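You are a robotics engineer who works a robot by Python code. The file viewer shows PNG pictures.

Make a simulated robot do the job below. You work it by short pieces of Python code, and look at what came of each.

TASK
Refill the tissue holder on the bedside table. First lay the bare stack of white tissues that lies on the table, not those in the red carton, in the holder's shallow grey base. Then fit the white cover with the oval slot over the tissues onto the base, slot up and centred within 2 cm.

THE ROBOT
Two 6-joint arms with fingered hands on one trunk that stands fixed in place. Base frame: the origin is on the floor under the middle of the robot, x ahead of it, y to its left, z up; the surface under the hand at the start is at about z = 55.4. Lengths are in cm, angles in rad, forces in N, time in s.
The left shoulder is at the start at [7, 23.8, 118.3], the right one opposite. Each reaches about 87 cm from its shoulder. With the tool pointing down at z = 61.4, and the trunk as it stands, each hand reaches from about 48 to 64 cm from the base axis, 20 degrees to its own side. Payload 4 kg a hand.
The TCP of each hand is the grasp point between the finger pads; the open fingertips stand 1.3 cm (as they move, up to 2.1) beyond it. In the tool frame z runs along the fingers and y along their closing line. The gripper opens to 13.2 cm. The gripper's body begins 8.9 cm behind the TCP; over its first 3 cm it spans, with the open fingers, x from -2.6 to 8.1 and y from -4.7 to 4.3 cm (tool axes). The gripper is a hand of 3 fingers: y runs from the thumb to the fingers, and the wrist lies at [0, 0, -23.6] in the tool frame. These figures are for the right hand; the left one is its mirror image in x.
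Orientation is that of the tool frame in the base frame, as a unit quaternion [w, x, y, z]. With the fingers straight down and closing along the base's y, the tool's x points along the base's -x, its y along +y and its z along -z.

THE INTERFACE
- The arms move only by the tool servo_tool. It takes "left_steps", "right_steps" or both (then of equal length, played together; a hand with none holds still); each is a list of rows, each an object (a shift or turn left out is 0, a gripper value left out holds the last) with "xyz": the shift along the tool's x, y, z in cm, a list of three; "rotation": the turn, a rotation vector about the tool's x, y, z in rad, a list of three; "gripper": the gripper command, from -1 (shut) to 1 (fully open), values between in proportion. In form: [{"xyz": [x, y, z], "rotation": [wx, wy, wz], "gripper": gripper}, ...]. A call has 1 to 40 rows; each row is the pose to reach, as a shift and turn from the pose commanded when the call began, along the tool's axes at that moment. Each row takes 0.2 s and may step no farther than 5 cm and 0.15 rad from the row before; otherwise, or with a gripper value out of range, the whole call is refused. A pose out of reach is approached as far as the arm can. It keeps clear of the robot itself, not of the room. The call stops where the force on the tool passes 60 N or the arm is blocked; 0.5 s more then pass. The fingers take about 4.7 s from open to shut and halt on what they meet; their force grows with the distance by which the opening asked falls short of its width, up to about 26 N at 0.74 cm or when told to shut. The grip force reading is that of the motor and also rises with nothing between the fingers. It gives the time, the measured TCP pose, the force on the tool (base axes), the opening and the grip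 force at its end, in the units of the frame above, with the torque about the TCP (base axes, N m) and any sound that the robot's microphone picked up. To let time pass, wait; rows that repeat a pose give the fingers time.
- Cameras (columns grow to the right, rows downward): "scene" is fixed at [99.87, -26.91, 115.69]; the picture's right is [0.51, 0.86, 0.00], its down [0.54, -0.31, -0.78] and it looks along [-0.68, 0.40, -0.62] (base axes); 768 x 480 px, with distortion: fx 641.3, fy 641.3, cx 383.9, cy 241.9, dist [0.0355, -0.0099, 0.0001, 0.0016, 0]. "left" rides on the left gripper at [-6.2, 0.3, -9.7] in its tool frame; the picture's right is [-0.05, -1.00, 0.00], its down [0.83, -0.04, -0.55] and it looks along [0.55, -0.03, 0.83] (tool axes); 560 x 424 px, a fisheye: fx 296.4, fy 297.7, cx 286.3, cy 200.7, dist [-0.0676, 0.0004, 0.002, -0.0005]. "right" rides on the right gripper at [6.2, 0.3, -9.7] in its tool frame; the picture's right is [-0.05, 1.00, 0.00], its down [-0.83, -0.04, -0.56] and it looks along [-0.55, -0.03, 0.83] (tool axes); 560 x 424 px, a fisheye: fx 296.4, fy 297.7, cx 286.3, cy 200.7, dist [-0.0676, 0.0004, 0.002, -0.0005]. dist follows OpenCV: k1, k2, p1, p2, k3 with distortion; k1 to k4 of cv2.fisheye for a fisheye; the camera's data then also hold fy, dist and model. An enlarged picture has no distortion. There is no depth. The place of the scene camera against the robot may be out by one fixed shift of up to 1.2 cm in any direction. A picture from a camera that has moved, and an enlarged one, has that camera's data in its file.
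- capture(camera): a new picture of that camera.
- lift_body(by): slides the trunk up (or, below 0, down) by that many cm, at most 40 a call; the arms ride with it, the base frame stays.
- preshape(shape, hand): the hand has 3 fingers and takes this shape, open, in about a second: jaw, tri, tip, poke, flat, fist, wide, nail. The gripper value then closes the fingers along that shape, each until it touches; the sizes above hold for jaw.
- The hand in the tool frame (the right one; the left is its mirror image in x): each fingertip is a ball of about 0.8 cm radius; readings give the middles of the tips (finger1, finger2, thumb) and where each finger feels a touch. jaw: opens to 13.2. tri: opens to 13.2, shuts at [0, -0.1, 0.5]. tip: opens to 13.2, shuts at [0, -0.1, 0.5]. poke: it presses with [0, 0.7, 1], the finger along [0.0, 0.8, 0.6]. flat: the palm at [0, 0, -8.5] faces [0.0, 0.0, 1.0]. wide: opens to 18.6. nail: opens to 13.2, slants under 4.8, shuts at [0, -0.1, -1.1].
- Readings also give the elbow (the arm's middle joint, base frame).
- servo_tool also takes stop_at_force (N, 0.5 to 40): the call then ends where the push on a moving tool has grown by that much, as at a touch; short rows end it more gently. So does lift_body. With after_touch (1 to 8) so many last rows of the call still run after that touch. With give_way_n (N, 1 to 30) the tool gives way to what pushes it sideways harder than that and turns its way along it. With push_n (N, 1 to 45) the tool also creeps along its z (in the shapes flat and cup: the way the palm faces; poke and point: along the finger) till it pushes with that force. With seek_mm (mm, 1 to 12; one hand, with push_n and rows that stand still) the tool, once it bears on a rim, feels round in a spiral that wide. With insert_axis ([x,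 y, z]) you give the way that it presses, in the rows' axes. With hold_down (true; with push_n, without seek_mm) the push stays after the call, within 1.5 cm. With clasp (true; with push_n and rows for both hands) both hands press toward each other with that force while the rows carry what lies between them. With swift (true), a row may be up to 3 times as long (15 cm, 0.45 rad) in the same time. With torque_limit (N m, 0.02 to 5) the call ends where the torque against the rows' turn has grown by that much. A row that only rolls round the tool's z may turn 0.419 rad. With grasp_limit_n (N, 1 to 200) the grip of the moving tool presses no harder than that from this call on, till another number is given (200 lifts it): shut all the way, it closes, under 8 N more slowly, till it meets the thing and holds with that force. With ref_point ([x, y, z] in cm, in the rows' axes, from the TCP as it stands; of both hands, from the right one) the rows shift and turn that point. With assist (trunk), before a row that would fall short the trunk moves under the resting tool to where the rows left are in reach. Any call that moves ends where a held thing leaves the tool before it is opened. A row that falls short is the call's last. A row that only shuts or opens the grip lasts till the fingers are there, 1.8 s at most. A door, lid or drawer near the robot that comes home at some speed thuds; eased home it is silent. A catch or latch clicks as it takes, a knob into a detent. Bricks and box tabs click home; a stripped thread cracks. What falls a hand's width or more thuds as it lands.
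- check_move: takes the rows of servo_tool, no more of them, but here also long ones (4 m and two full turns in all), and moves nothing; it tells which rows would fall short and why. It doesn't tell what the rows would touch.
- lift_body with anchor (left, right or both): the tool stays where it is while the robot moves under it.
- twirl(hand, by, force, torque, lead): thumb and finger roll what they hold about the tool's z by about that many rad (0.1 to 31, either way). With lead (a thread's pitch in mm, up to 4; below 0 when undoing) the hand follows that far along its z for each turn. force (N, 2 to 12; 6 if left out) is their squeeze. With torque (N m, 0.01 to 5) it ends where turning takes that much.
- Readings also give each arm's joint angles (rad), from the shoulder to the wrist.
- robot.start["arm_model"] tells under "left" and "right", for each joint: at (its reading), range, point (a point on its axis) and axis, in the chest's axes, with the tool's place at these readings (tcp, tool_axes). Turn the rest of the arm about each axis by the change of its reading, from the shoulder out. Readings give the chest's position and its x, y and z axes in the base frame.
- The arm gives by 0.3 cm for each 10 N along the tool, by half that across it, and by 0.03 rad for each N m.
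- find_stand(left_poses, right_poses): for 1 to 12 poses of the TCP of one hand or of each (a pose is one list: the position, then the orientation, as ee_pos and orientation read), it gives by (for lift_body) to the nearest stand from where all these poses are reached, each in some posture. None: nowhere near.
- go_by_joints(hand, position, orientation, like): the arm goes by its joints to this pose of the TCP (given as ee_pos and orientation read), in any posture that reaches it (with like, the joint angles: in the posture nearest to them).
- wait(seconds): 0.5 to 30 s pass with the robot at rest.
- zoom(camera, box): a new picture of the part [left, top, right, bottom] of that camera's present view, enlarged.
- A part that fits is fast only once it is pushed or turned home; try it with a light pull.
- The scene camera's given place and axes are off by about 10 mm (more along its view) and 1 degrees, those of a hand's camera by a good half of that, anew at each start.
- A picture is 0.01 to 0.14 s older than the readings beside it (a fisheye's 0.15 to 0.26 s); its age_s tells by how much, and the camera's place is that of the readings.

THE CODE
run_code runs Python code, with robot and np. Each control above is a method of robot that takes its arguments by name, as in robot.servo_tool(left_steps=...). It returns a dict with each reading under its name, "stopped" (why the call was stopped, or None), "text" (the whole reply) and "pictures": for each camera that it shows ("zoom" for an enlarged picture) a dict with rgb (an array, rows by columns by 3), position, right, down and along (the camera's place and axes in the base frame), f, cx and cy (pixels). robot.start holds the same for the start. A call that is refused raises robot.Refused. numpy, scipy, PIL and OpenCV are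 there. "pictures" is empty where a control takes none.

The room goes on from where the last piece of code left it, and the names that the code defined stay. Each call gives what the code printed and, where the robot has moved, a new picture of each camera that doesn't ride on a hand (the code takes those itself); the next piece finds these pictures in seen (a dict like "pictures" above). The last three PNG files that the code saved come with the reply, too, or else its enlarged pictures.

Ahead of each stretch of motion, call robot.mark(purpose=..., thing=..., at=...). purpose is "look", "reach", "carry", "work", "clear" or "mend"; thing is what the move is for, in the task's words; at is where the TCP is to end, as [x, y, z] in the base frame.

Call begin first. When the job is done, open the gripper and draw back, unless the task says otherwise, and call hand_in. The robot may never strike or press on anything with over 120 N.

Request:
begin()

```text
The code runs in /workdir/runs/start0.
time_s: 0.0
left_ee_pos: [25.78, 36.63, 65.05]
left_orientation: [-0.001, 0.0, 1.0, 0.0]
left_wrist_force: [0.1, 0.5, -0.6]
left_ft_torque: [-0.02, 0.01, 0.02]
left_width: 13.19
left_gripper_force: 0.0
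left_shape: jaw
left_fingertips: [[-1.18, 7.43, 0.39], [1.19, 7.39, 0.46], [0.0, -7.5, 0.49]]
left_joint angles: [-0.588, 0.737, 0.0, 2.084, 0.604, -1.389, 1.913]
left_elbow: [-3.64, 45.1, 96.77]
right_ee_pos: [54.42, -23.71, 77.2]
right_orientation: [-0.001, 0.0, 1.0, 0.0]
right_wrist_force: [-0.5, -1.0, -0.1]
right_ft_torque: [0.0, 0.01, 0.0]
right_width: 13.19
right_gripper_force: 0.1
right_shape: jaw
right_fingertips: [[1.21, 7.37, 0.51], [-1.19, 7.42, 0.46], [0.01, -7.44, 0.46]]
right_joint angles: [0.469, 0.0, 0.0, 1.515, 0.0, -1.984, -1.571]
right_elbow: [24.12, -23.81, 90.8]
trunk travel left (down, up): [-62.9, 31.1]
chest position: [0.3, 0.06, 118.23]
chest axes: [[1.0, 0.0, -0.0017], [0.0, 1.0, -0.0007], [0.0017, 0.0007, 1.0]]
at 0 s; pictures: scene
```

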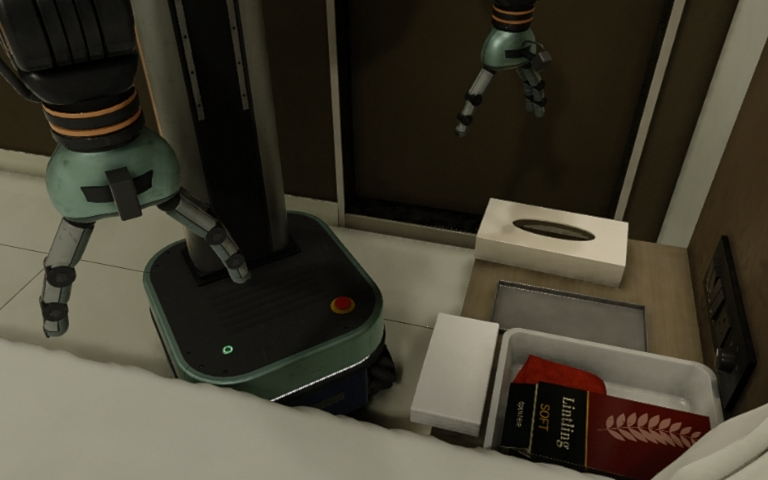

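```python
import numpy as np, cv2
from PIL import Image
print(robot.start.keys())
print(robot.start['arm_model'])
def save(p,name,scale=1):
    im=Image.fromarray(np.asarray(p['rgb']).astype(np.uint8))
    if scale!=1: im=im.resize((int(im.width*scale),int(im.height*scale)),Image.LANCZOS)
    im.save(name)
S0=robot.capture(camera='scene')['pictures']['scene']
L0=robot.capture(camera='left')['pictures']['left']
R0=robot.capture(camera='right')['pictures']['right']
print({k:v for k,v in L0.items() if k!='rgb'})
print({k:v for k,v in S0.items() if k!='rgb'})
Z0=robot.zoom(camera='scene',box=[390,170,768,480])['pictures']['zoom']
print({k:v for k,v in Z0.items() if k!='rgb'}, Z0['rgb'].shape)
save(L0,'L0.png',2);save(R0,'R0.png',2);save(Z0,'Z0.png')
```

```text
dict_keys(['stopped', 'text', 'time_s', 'left_ee_pos', 'left_orientation', 'left_wrist_force', 'left_ft_torque', 'left_width', 'left_gripper_force', 'left_shape', 'left_fingertips', 'left_joint angles', 'left_elbow', 'right_ee_pos', 'right_orientation', 'right_wrist_force', 'right_ft_torque', 'right_width', 'right_gripper_force', 'right_shape', 'right_fingertips', 'right_joint angles', 'right_elbow', 'trunk travel left (down, up)', 'chest position', 'chest axes', 'pictures', 'arm_model'])
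{'left': {'at': [-0.58853, 0.73618, 0.0, 2.08462, 0.60371, -1.38876, 1.91306], 'range': [[-1.15192, 2.96706], [-0.40143, 2.56563], [0.0, 0.0], [0.03491, 2.51327], [-2.86234, 2.86234], [-2.00713, 2.00713], [-3.00197, 3.00197]], 'point': [[6.8, 16.7, 0.07], [6.8, 23.68, 0.07], [2.86, 30.14, -5.86], [-3.86, 45.22, -21.35], [5.65, 43.64, -25.58], [25.53, 36.57, -29.42], [25.55, 36.57, -34.92]], 'axis': [[0.0, -1.0, -0.0007], [0.8327, 0.0004, -0.5537], [0.0, 0.0, 0.0], [-0.3718, -0.7406, -0.5597], [-0.9268, 0.33, 0.1791], [-0.3356, -0.942, -0.0015], [-0.0023, -0.0008, 1.0]], 'slides': [False, False, False, False, False, False, False], 'tcp': [25.59, 36.58, -53.05], 'tool_axes': [[-1.0, 0.0, -0.0023], [0.0, 1.0, 0.0008], [0.0023, 0.0008, -1.0]]}, 'right': {'at': [0.46949, 0.0, 0.0, 1.51547, 0.0, -1.98426, -1.5708], 'range': [[-1.15192, 2.96706], [-0.40143, 2.56563], [0.0, 0.0], [0.03491, 2.51327], [-2.86234, 2.86234], [-2.00713, 2.00713], [-3.00197, 3.00197]], 'point': [[6.8, -16.87, 0.04], [6.8, -23.85, 0.04], [11.17, -23.85, -8.53], [24.01, -23.83, -27.17], [34.46, -23.84, -25.83], [54.08, -23.84, -17.16], [54.1, -23.84, -22.66]], 'axis': [[0.0, -1.0, -0.0007], [-0.8911, 0.0003, -0.4539], [0.0, 0.0, 0.0], [0.0, -1.0, -0.0006], [0.9148, -0.0003, 0.4038], [0.0, -1.0, -0.0006], [0.0023, 0.0006, -1.0]], 'slides': [False, False, False, False, False, False, False], 'tcp': [54.14, -23.83, -40.8], 'tool_axes': [[-1.0, 0.0001, -0.0023], [0.0001, 1.0, 0.0006], [0.0023, 0.0006, -1.0]]}}
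{'position': array([32.03, 37.1 , 74.74]), 'right': array([ 0.051 , -0.9987,  0.0014]), 'down': array([-0.8301, -0.0416,  0.5561]), 'along': array([-0.5553, -0.0296, -0.8311]), 'f': 296.4, 'cx': 286.3, 'cy': 200.7, 'fy': 297.7, 'dist': array([-0.0676,  0.0004,  0.002 , -0.0005]), 'model': 'fisheye', 'age_s': 0.241}
{'position': array([ 99.87, -26.91, 115.69]), 'right': array([0.5067, 0.8621, 0.    ]), 'down': array([ 0.5355, -0.3147, -0.7837]), 'along': array([-0.6756,  0.3971, -0.6212]), 'f': 641.3, 'cx': 383.9, 'cy': 241.9, 'fy': 641.3, 'dist': array([ 0.0355, -0.0099,  0.0001,  0.0016,  0.    ]), 'model': 'radial', 'age_s': 0.108}
{'position': array([ 99.87, -26.91, 115.69]), 'right': array([0.5067, 0.8621, 0.    ]), 'down': array([ 0.5355, -0.3147, -0.7837]), 'along': array([-0.6756,  0.3971, -0.6212]), 'f': 996.9, 'cx': 164.1, 'cy': 111.6, 'age_s': 0.108} (480, 768, 3)
at 0 s; pictures: L0.png, R0.png, Z0.png
```

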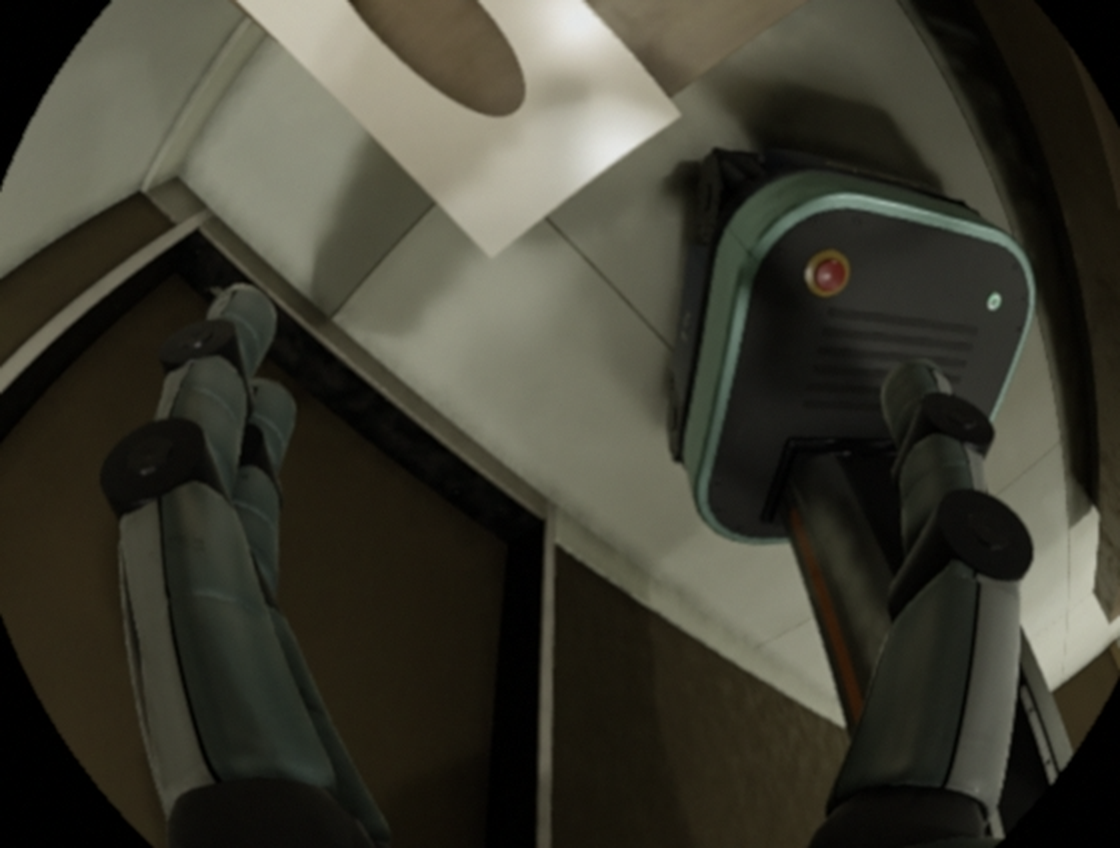

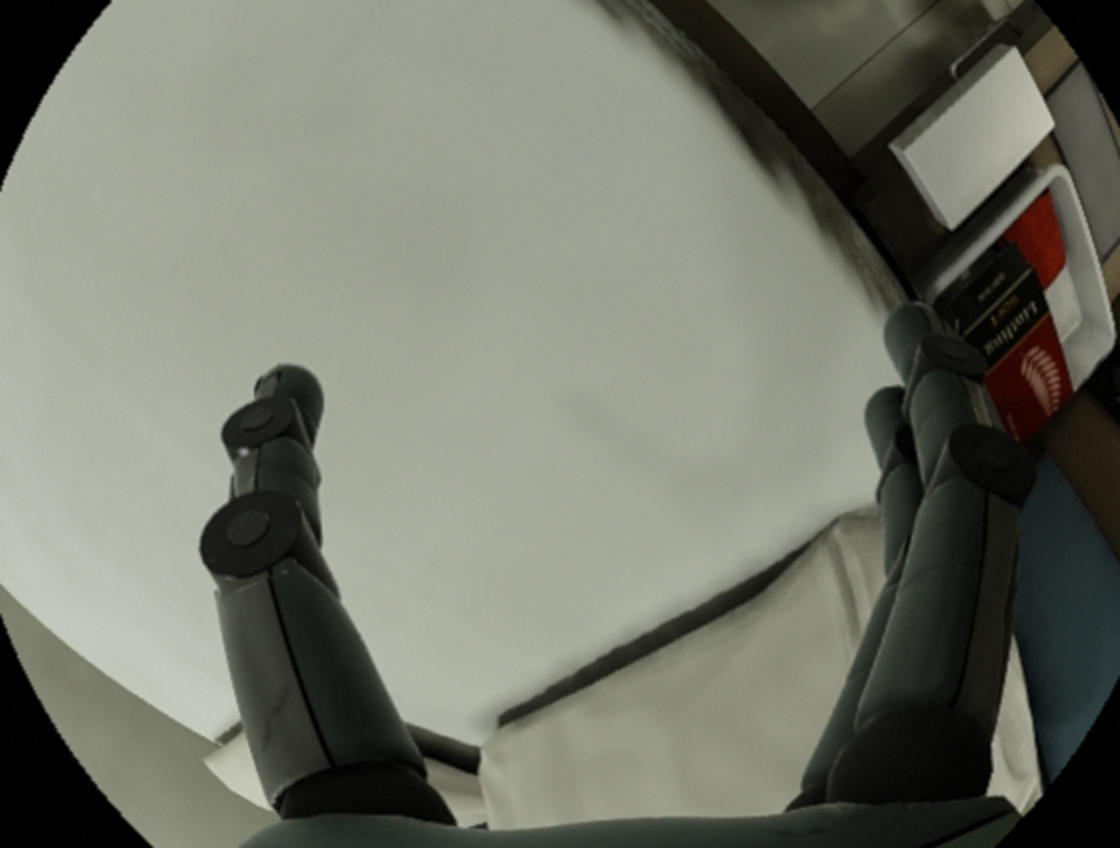

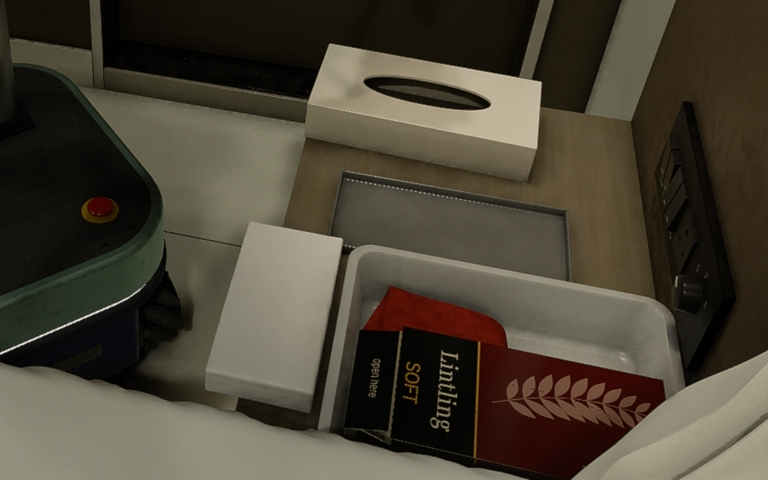

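```python
def ray(p,u,v):
    fy=p.get('fy',p['f'])
    K=np.array([[p['f'],0,p['cx']],[0,fy,p['cy']],[0,0,1.]])
    pt=np.array([[[u,v]]],float)
    if p.get('model')=='fisheye':
        x=cv2.fisheye.undistortPoints(pt,K,np.array(p['dist'],float)).ravel()
    elif 'dist' in p and p['dist'] is not None:
        x=cv2.undistortPoints(pt,K,np.array(p['dist'],float)).ravel()
    else:
        x=np.array([(u-p['cx'])/p['f'],(v-p['cy'])/fy])
    d=np.array(p['right'])*x[0]+np.array(p['down'])*x[1]+np.array(p['along'])
    return np.array(p['position'],float),d/np.linalg.norm(d)
def onz(p,u,v,z):
    o,d=ray(p,u,v); return o+d*(z-o[2])/d[2]
def tri(*rs):
    A=np.zeros((3,3));b=np.zeros(3)
    for o,d in rs:
        M=np.eye(3)-np.outer(d,d);A+=M;b+=M@o
    x=np.linalg.solve(A,b)
    return x,[float(np.linalg.norm(np.cross(x-o,d))) for o,d in rs]
def proj(p,X):
    X=np.atleast_2d(np.array(X,float))-np.array(p['position'])
    Rm=np.array([p['right'],p['down'],p['along']])
    c=X@Rm.T
    fy=p.get('fy',p['f'])
    K=np.array([[p['f'],0,p['cx']],[0,fy,p['cy']],[0,0,1.]])
    if p.get('model')=='fisheye':
        r=np.hypot(c[:,0],c[:,1]);th=np.arctan2(r,c[:,2]);k=p['dist']
        td=th*(1+k[0]*th**2+k[1]*th**4+k[2]*th**6+k[3]*th**8)
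        return np.stack([p['cx']+p['f']*td*c[:,0]/r,p['cy']+fy*td*c[:,1]/r],1)
    D=np.array(p['dist'],float) if p.get('dist') is not None else np.zeros(5)
    return cv2.projectPoints(c.reshape(-1,1,3),np.zeros(3),np.zeros(3),K,D)[0].reshape(-1,2)
np.set_printoptions(precision=2,suppress=True)
Zs=robot.zoom(camera='scene',box=[370,295,610,445])['pictures']['zoom']
Zc=robot.zoom(camera='scene',box=[450,180,690,330])['pictures']['zoom']
Zr=robot.zoom(camera='right',box=[420,0,560,140])['pictures']['zoom']
save(Zs,'Zs.png',2);save(Zc,'Zc.png',2);save(Zr,'Zr.png',2)
print(Zr['rgb'].shape)
```

```text
(560, 560, 3)
at 0 s; pictures: Zs.png, Zc.png, Zr.png
```

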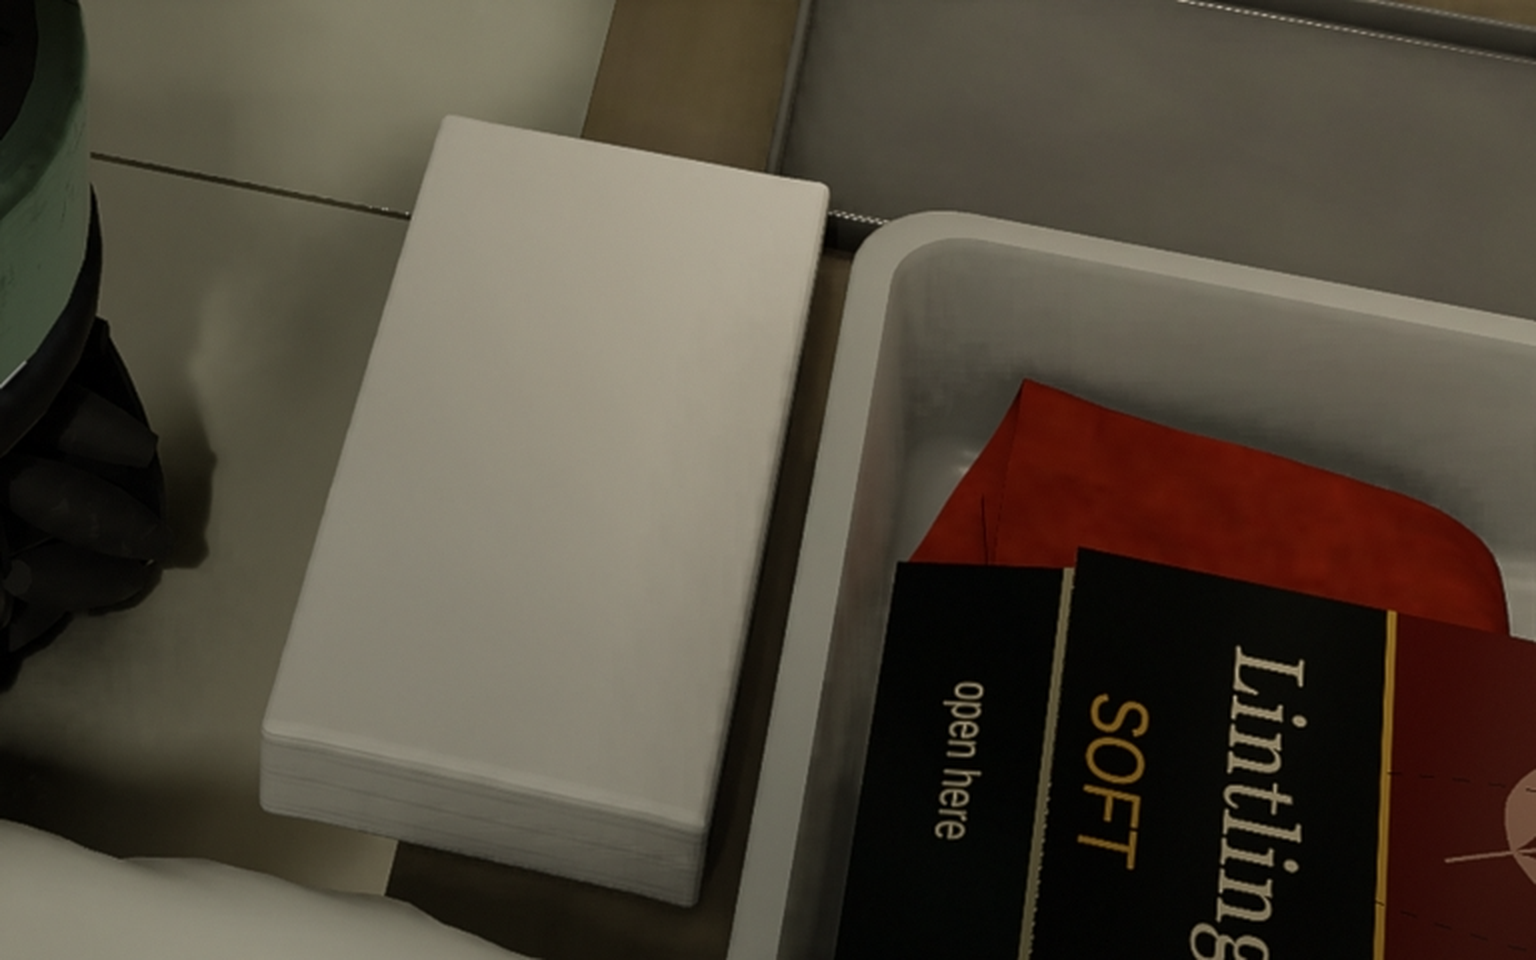

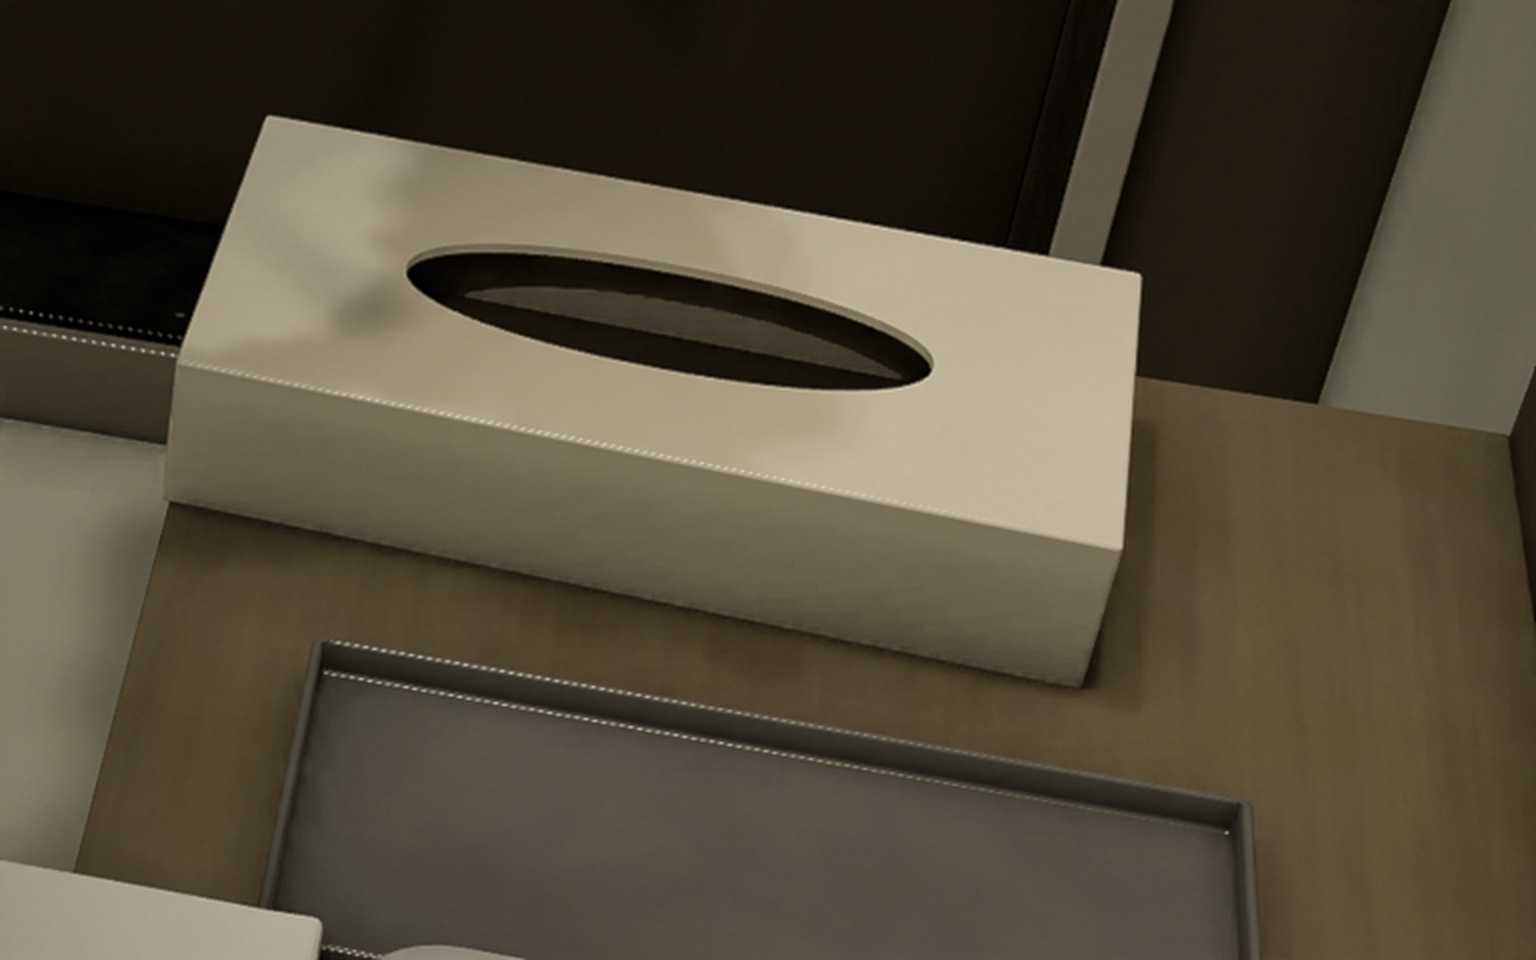

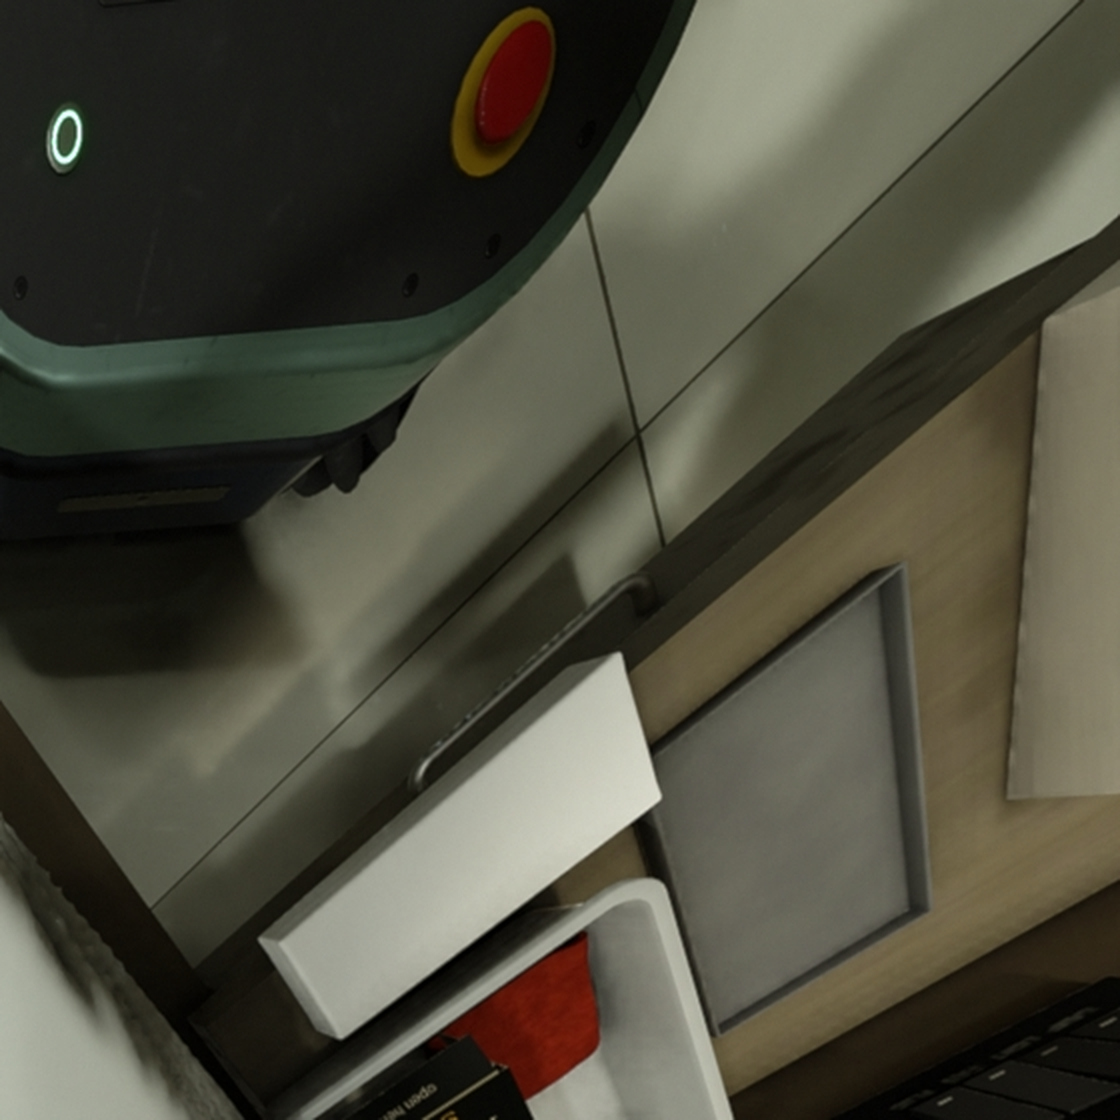

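```python
def r2(p,u,v,s=2): return ray(p,(u+0.5)/s-0.5,(v+0.5)/s-0.5)
pts={}
for n,a,b in [('A',(447,114),(620,652)),('B',(830,183),(662,800)),('C',(708,828),(342,1038)),('D',(262,730),(277,940)),("D'",(262,808),(259,939))]:
    x,e=tri(r2(Zs,*a),r2(Zr,*b));pts[n]=x;print(n,x,e)
for n,a,b in [('bFL',(316,641),(905,562)),('bFR',(1251,802),(930,911)),('cbL',(165,498),(1043,322)),('cbR',(1082,688),(1007,798))]:
    x,e=tri(r2(Zc,*a),r2(Zr,*b));pts[n]=x;print(n,x,e)
for n,a,b in [('cFL',(267,115),(492,258)),('cNL',(178,362),(680,116))]:
    x,e=tri(r2(Zc,*a),r2(L0,*b));pts[n]=x;print(n,x,e)
Zl=robot.zoom(camera='left',box=[100,0,420,160])['pictures']['zoom']
Zr2=robot.zoom(camera='right',box=[430,20,560,240])['pictures']['zoom']
save(Zl,'Zl.png',2);save(Zr2,'Zr2.png',2)
```

```text
A [40.62 18.24 42.48] [0.06530129471928733, 0.06530129471929333]
B [47.37 25.06 42.43] [0.06964096900775492, 0.06964096900776795]
C [60.72 11.32 42.07] [0.07445219041230611, 0.07445219041228768]
D [53.88  4.39 42.12] [0.010763140909875834, 0.010763140909874123]
D' [54.07  4.43 39.71] [0.10662006181366912, 0.10662006181367044]
bFL [37.56 32.91 40.55] [0.006470999151624551, 0.006470999151614556]
bFR [54.68 50.54 40.03] [0.03326813557471012, 0.03326813557473019]
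cbL [29.49 33.92 39.32] [0.07086712560380606, 0.07086712560378997]
cbR [48.4  51.31 38.82] [0.0012737963104143245, 0.0012737963104019743]
cFL [22.39 41.19 46.47] [0.8834823181838788, 0.8834823181838745]
cNL [30.13 32.28 45.82] [0.7854422165972663, 0.7854422165972664]
at 0 s; pictures: Zl.png, Zr2.png
```

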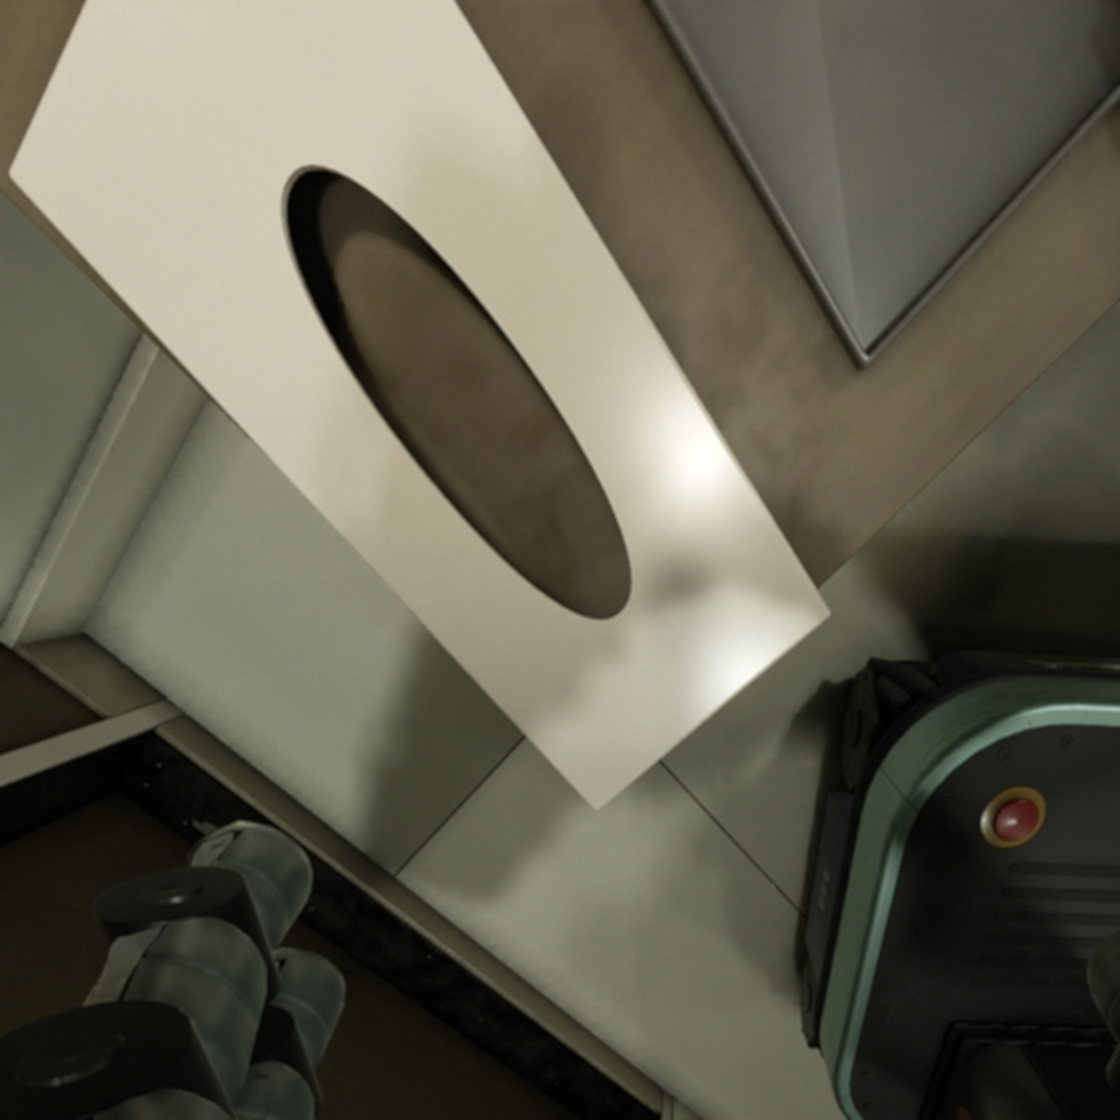

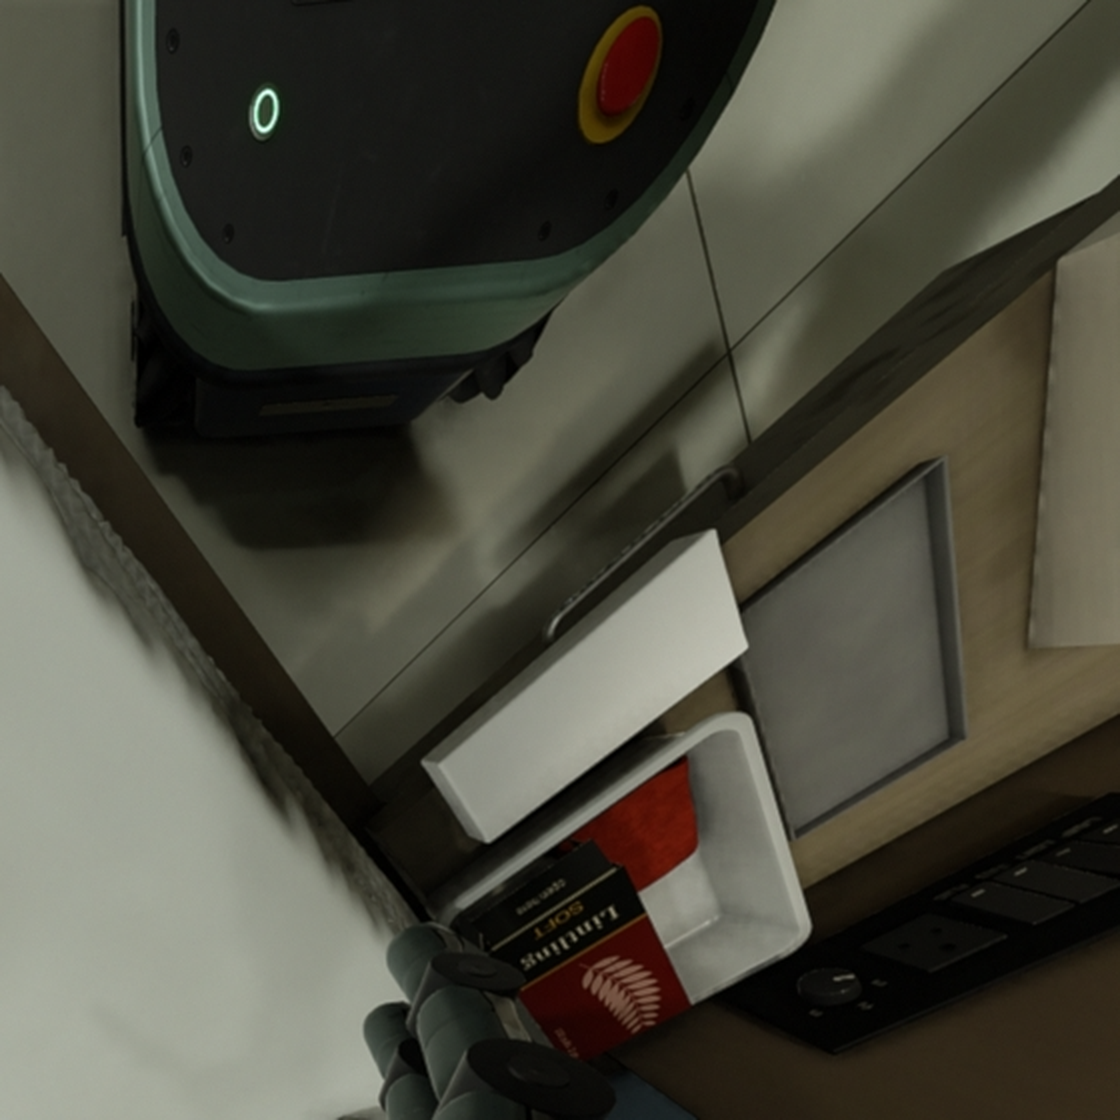

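```python
Zt=robot.zoom(camera='scene',box=[470,290,750,465])['pictures']['zoom']
Zh=robot.zoom(camera='scene',box=[410,30,590,150])['pictures']['zoom']
Zh2=robot.zoom(camera='scene',box=[20,170,400,400])['pictures']['zoom']
save(Zt,'Zt.png',2);save(Zh,'Zh.png',2);save(Zh2,'Zh2.png',2)
from scipy.spatial.transform import Rotation as Rot
def q2R(q): return Rot.from_quat([q[1],q[2],q[3],q[0]]).as_matrix()
def R2q(R):
    q=Rot.from_matrix(R).as_quat();return [float(q[3]),float(q[0]),float(q[1]),float(q[2])]
st=robot.start
for h,Z in (('left',Zh),('right',Zh2)):
    T=np.array(st[h+'_ee_pos'])+np.array(st[h+'_fingertips'])@q2R(st[h+'_orientation']).T
    print(h,T,proj(Z,T)*2+0.5, proj(L0 if h=='left' else R0,T)*2+.5)
```

```text
left [[26.96 44.06 64.66]
 [24.59 44.02 64.59]
 [25.78 29.13 64.56]] [[985.22 685.77]
 [911.07 644.58]
 [375.09 841.46]] [[238.46 323.4 ]
 [262.8  412.38]
 [897.99 395.88]]
right [[ 53.21 -16.34  76.69]
 [ 55.61 -16.29  76.74]
 [ 54.41 -31.15  76.74]] [[837.76 403.47]
 [876.46 461.46]
 [161.29 674.19]] [[899.62 317.48]
 [881.31 409.01]
 [254.36 393.95]]
at 0 s; pictures: Zt.png, Zh.png, Zh2.png
```

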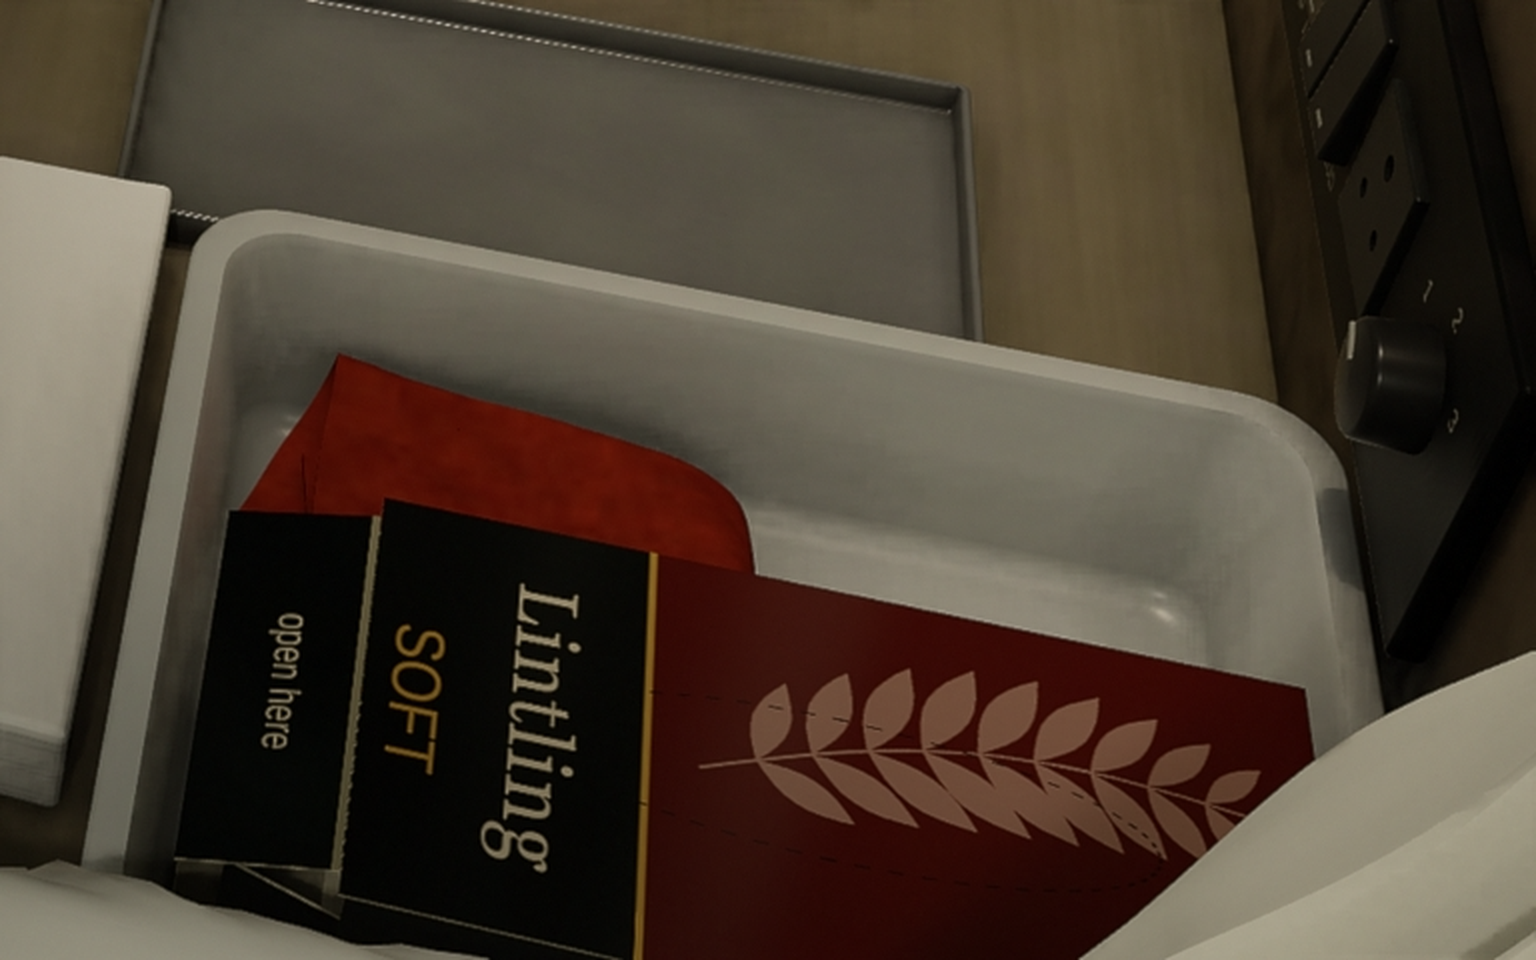

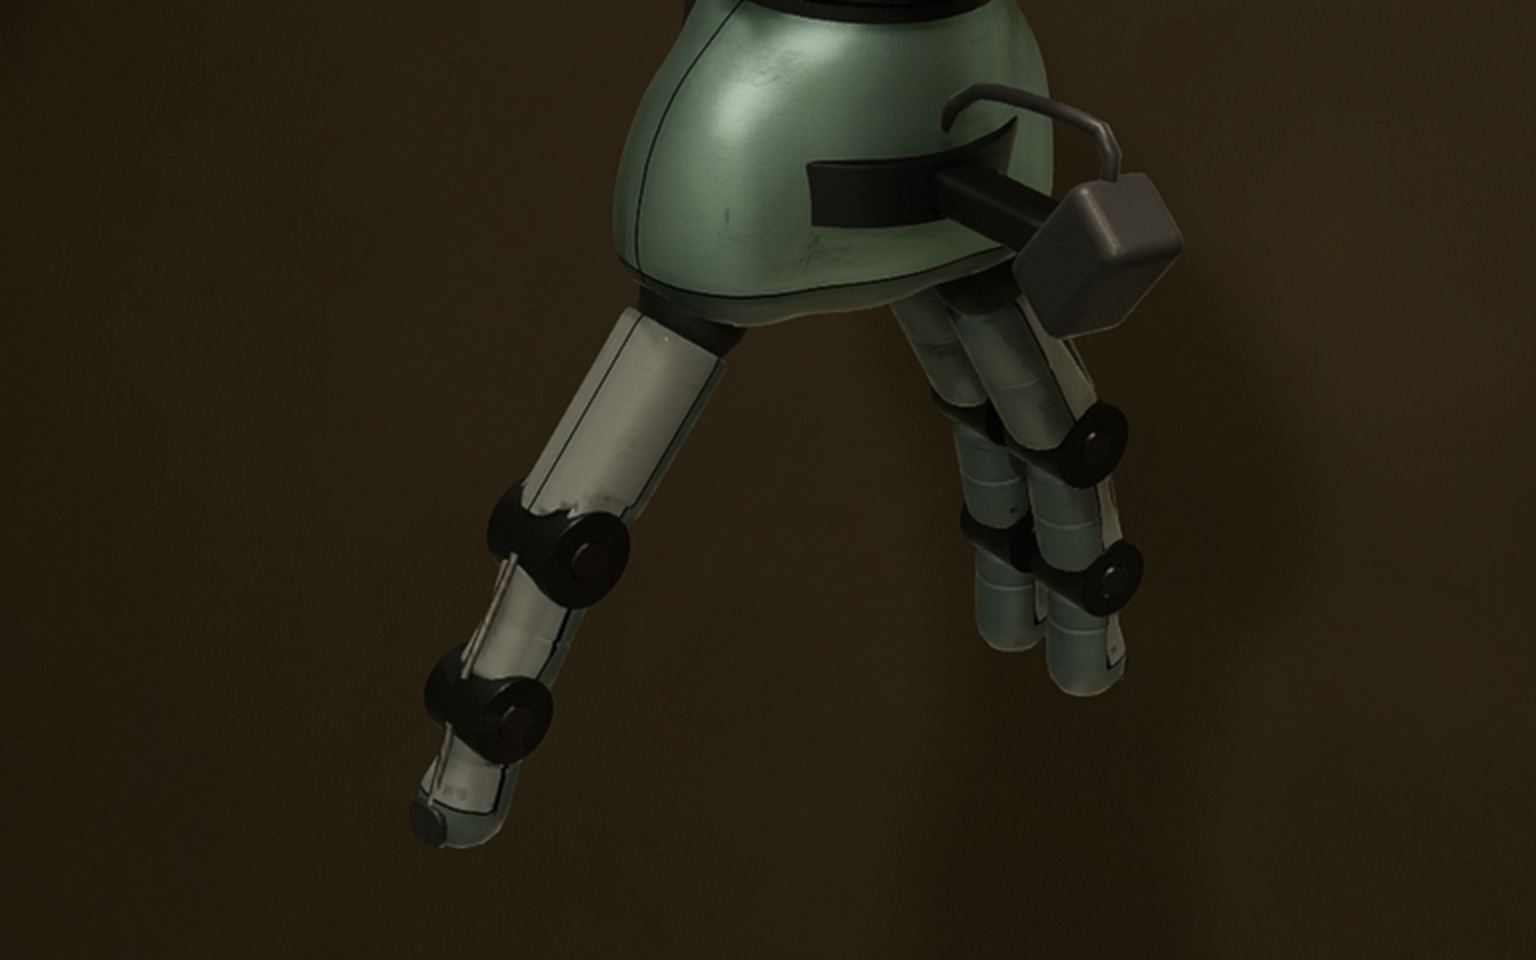

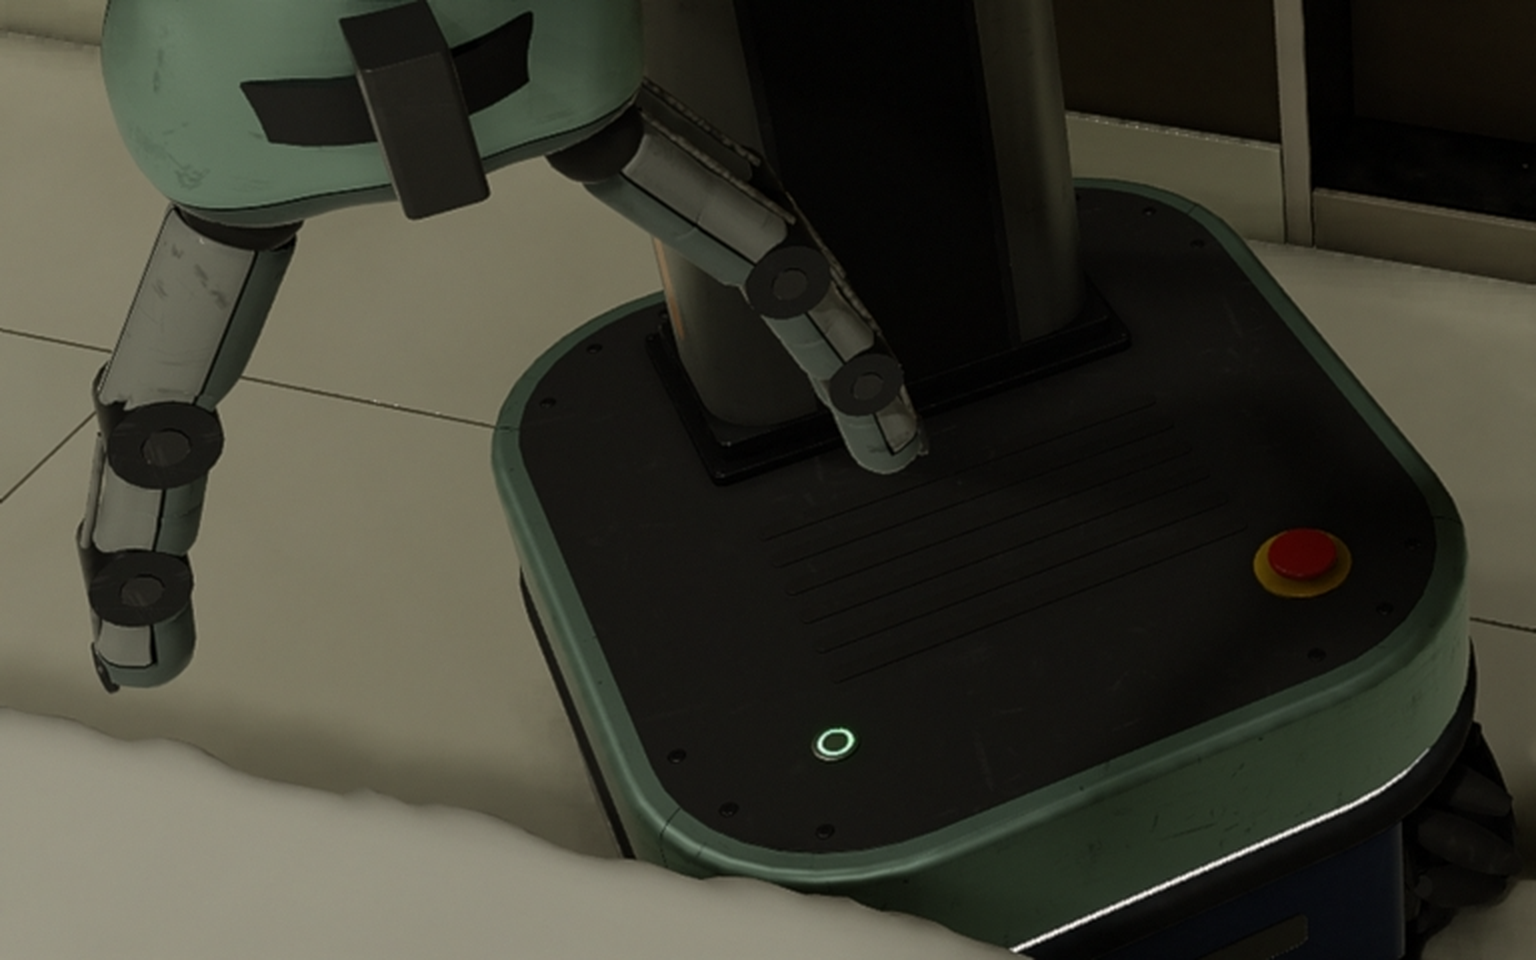

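```python
from scipy.optimize import least_squares
for p in (S0,Z0,Zs,Zc,Zt,Zh,Zh2): p['cam']='scene'
for p in (L0,Zl): p['cam']='left'
for p in (R0,Zr,Zr2): p['cam']='right'
CAL={c:np.zeros(6) for c in ('scene','left','right')}
def cal(p,C=None):
    C=CAL if C is None else C
    e=C[p['cam']];Rm=np.array([p['right'],p['down'],p['along']]).T
    q=dict(p);q['position']=np.array(p['position'])+Rm@e[:3]
    R2=Rm@Rot.from_rotvec(e[3:]).as_matrix()
    q['right'],q['down'],q['along']=R2.T
    return q
OBS=[]  # name,pic,normalized dir in cam, sigma(rad)
def add(n,p,u,v,sig=0.0012,s=2):
    o,d=r2(p,u,v,s);Rm=np.array([p['right'],p['down'],p['along']])
    OBS.append((n,p,np.linalg.solve(Rm.T,d),sig))
KNOWN={}
for h in ('left','right'):
    T=np.array(st[h+'_ee_pos'])+np.array(st[h+'_fingertips'])@q2R(st[h+'_orientation']).T
    for i in range(3): KNOWN[h+str(i)]=T[i]
add('left0',Zh,1087,660);add('left1',Zh,1010,617);add('left2',Zh,463,810)
add('right1',Zh2,883,434,.002);add('right2',Zh2,146,641,.002)
add('left0',L0,243,316,.012);add('left1',L0,268,405,.012);add('left2',L0,912,392,.012)
add('right0',R0,911,330,.012);add('right1',R0,890,412,.012);add('right2',R0,292,394,.012)
OBS[-3]=('right0',)+OBS[-3][1:]
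for n,a,b in [('A',(447,114),(620,652)),('B',(830,183),(662,800)),('C',(708,828),(342,1038)),('D',(262,730),(277,940)),("D'",(262,808),(259,939))]:
    add(n,Zs,*a);add(n,Zr,*b)
for n,a,b in [('bFL',(316,641),(905,562)),('bFR',(1251,802),(930,911)),('cbL',(165,498),(1043,322)),('cbR',(1082,688),(1007,798))]:
    add(n,Zc,*a);add(n,Zr,*b)
add('bFL',Zl,864,368,.002)
for n,a,b in [('cFL',(267,115),(597,810)),('cNL',(178,362),(831,614)),('cFR',(1142,273),(8,175))]:
    add(n,Zc,*a);add(n,Zl,*b,.002)
add('estop',Zh2,1302,552);add('estop',Zr,516,80,.002);add('estop',Zl,1016,819,.003)
add('ring',Zh2,835,742);add('ring',Zr,66,137);add('ring',L0,994,301,.003)
add('scr1',Zh2,1316,655);add('scr1',Zr,410,285);add('scr1',Zl,1066,741,.003)
add('scr2',Zh2,1384,608);add('scr2',Zr,492,245);add('scr2',Zl,1003,753,.003)
add('scr3',Zh2,825,831);add('scr3',Zr,20,288)
add('cart1',Zt,386,498);add('cart1',Zr2,617,867,.002)
add('cart2',Zt,230,511);add('cart2',Zr2,592,842,.002)
def BA(extra=None,verbose=True):
    names=sorted({o[0] for o in OBS if o[0] not in KNOWN and sum(1 for k in OBS if k[0]==o[0])>1})
    X0=[]
    for n in names:
        rs=[]
        for m,p,d,s in OBS:
            if m==n:
                q=cal(p);rs.append((q['position'],np.array([q['right'],q['down'],q['along']]).T@d))
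        X0.append(tri(*rs)[0])
    cams=['scene','left','right']
    def unpack(x):
        C={c:x[6*i:6*i+6] for i,c in enumerate(cams)}
        P=dict(KNOWN);P.update({n:x[18+3*i:21+3*i] for i,n in enumerate(names)});return C,P
    def f(x,ret=False):
        C,P=unpack(x);r=[];cache={};lab=[]
        for n,p,d,s in OBS:
            if n not in P: continue
            if id(p) not in cache: cache[id(p)]=cal(p,C)
            q=cache[id(p)];v=np.array([q['right'],q['down'],q['along']])@(P[n]-q['position']);v/=np.linalg.norm(v)
            r+=list((v-d/np.linalg.norm(d))/s);lab.append((n,p['cam'],round(float(np.linalg.norm(r[-3:])),1)))
        r+=list(C['scene']/np.array([1,1,1.5,.015,.015,.015]))
        for c in ('left','right'): r+=list(C[c]/np.array([.4,.4,.6,.009,.009,.009]))
        if extra: r+=list(extra(P))
        return lab if ret else np.array(r)
    x0=np.concatenate([CAL[c] for c in cams]+X0)
    s=least_squares(f,x0,loss='soft_l1',f_scale=2.,x_scale='jac')
    C,P=unpack(s.x);CAL.update(C)
    if verbose:
        for c in cams: print(c,C[c][:3],np.degrees(C[c][3:]))
        print([l for l in f(s.x,True) if l[2]>1.5])
        for n in names: print(n,P[n])
    return P
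def ex(P):
    r=[]
    for g in (['A','B','C','D'],['bFL','bFR'],['cbL','cbR'],['cFL','cNL','cFR'],['scr1','scr2','scr3']):
        for n in g[1:]: r.append((P[n][2]-P[g[0]][2])/0.08)
    r+=list((P['cbL']-P['cNL'])[:2]/0.1)
    r.append((P['scr1'][0]-P['scr3'][0])/0.1); r.append((P['scr1'][1]+P['scr3'][1])/0.2)
    return r
P=BA(ex)
```

```text
scene [-0.31  0.32  2.12] [-0.09 -0.44 -1.17]
left [-0.18  0.04  0.22] [-0.1  -0.61 -0.37]
right [-0.58 -0.25 -0.24] [-0.66  0.45 -0.62]
[('right2', 'right', 2.6), ('scr1', 'right', 1.6), ('scr3', 'right', 1.7), ('cart1', 'right', 1.6)]
A [40.29 17.24 42.71]
B [46.86 24.05 42.75]
C [60.27 10.61 42.72]
D [53.63  3.67 42.67]
D' [53.83  3.88 40.11]
bFL [37.06 31.48 41.03]
bFR [53.73 48.59 41.04]
cFL [20.88 41.35 44.92]
cFR [39.39 58.27 44.95]
cNL [29.27 32.05 44.89]
cart1 [61.27 18.42 47.81]
cart2 [59.33 15.46 47.27]
cbL [29.28 32.1  39.92]
cbR [47.61 49.15 39.91]
estop [14.66 12.45 25.48]
ring [ 14.71 -11.3   24.41]
scr1 [20.22 10.4  24.55]
scr2 [19.2  14.54 24.56]
scr3 [ 19.72 -13.35  24.61]
at 0 s; pictures: none, as the robot has not moved
```

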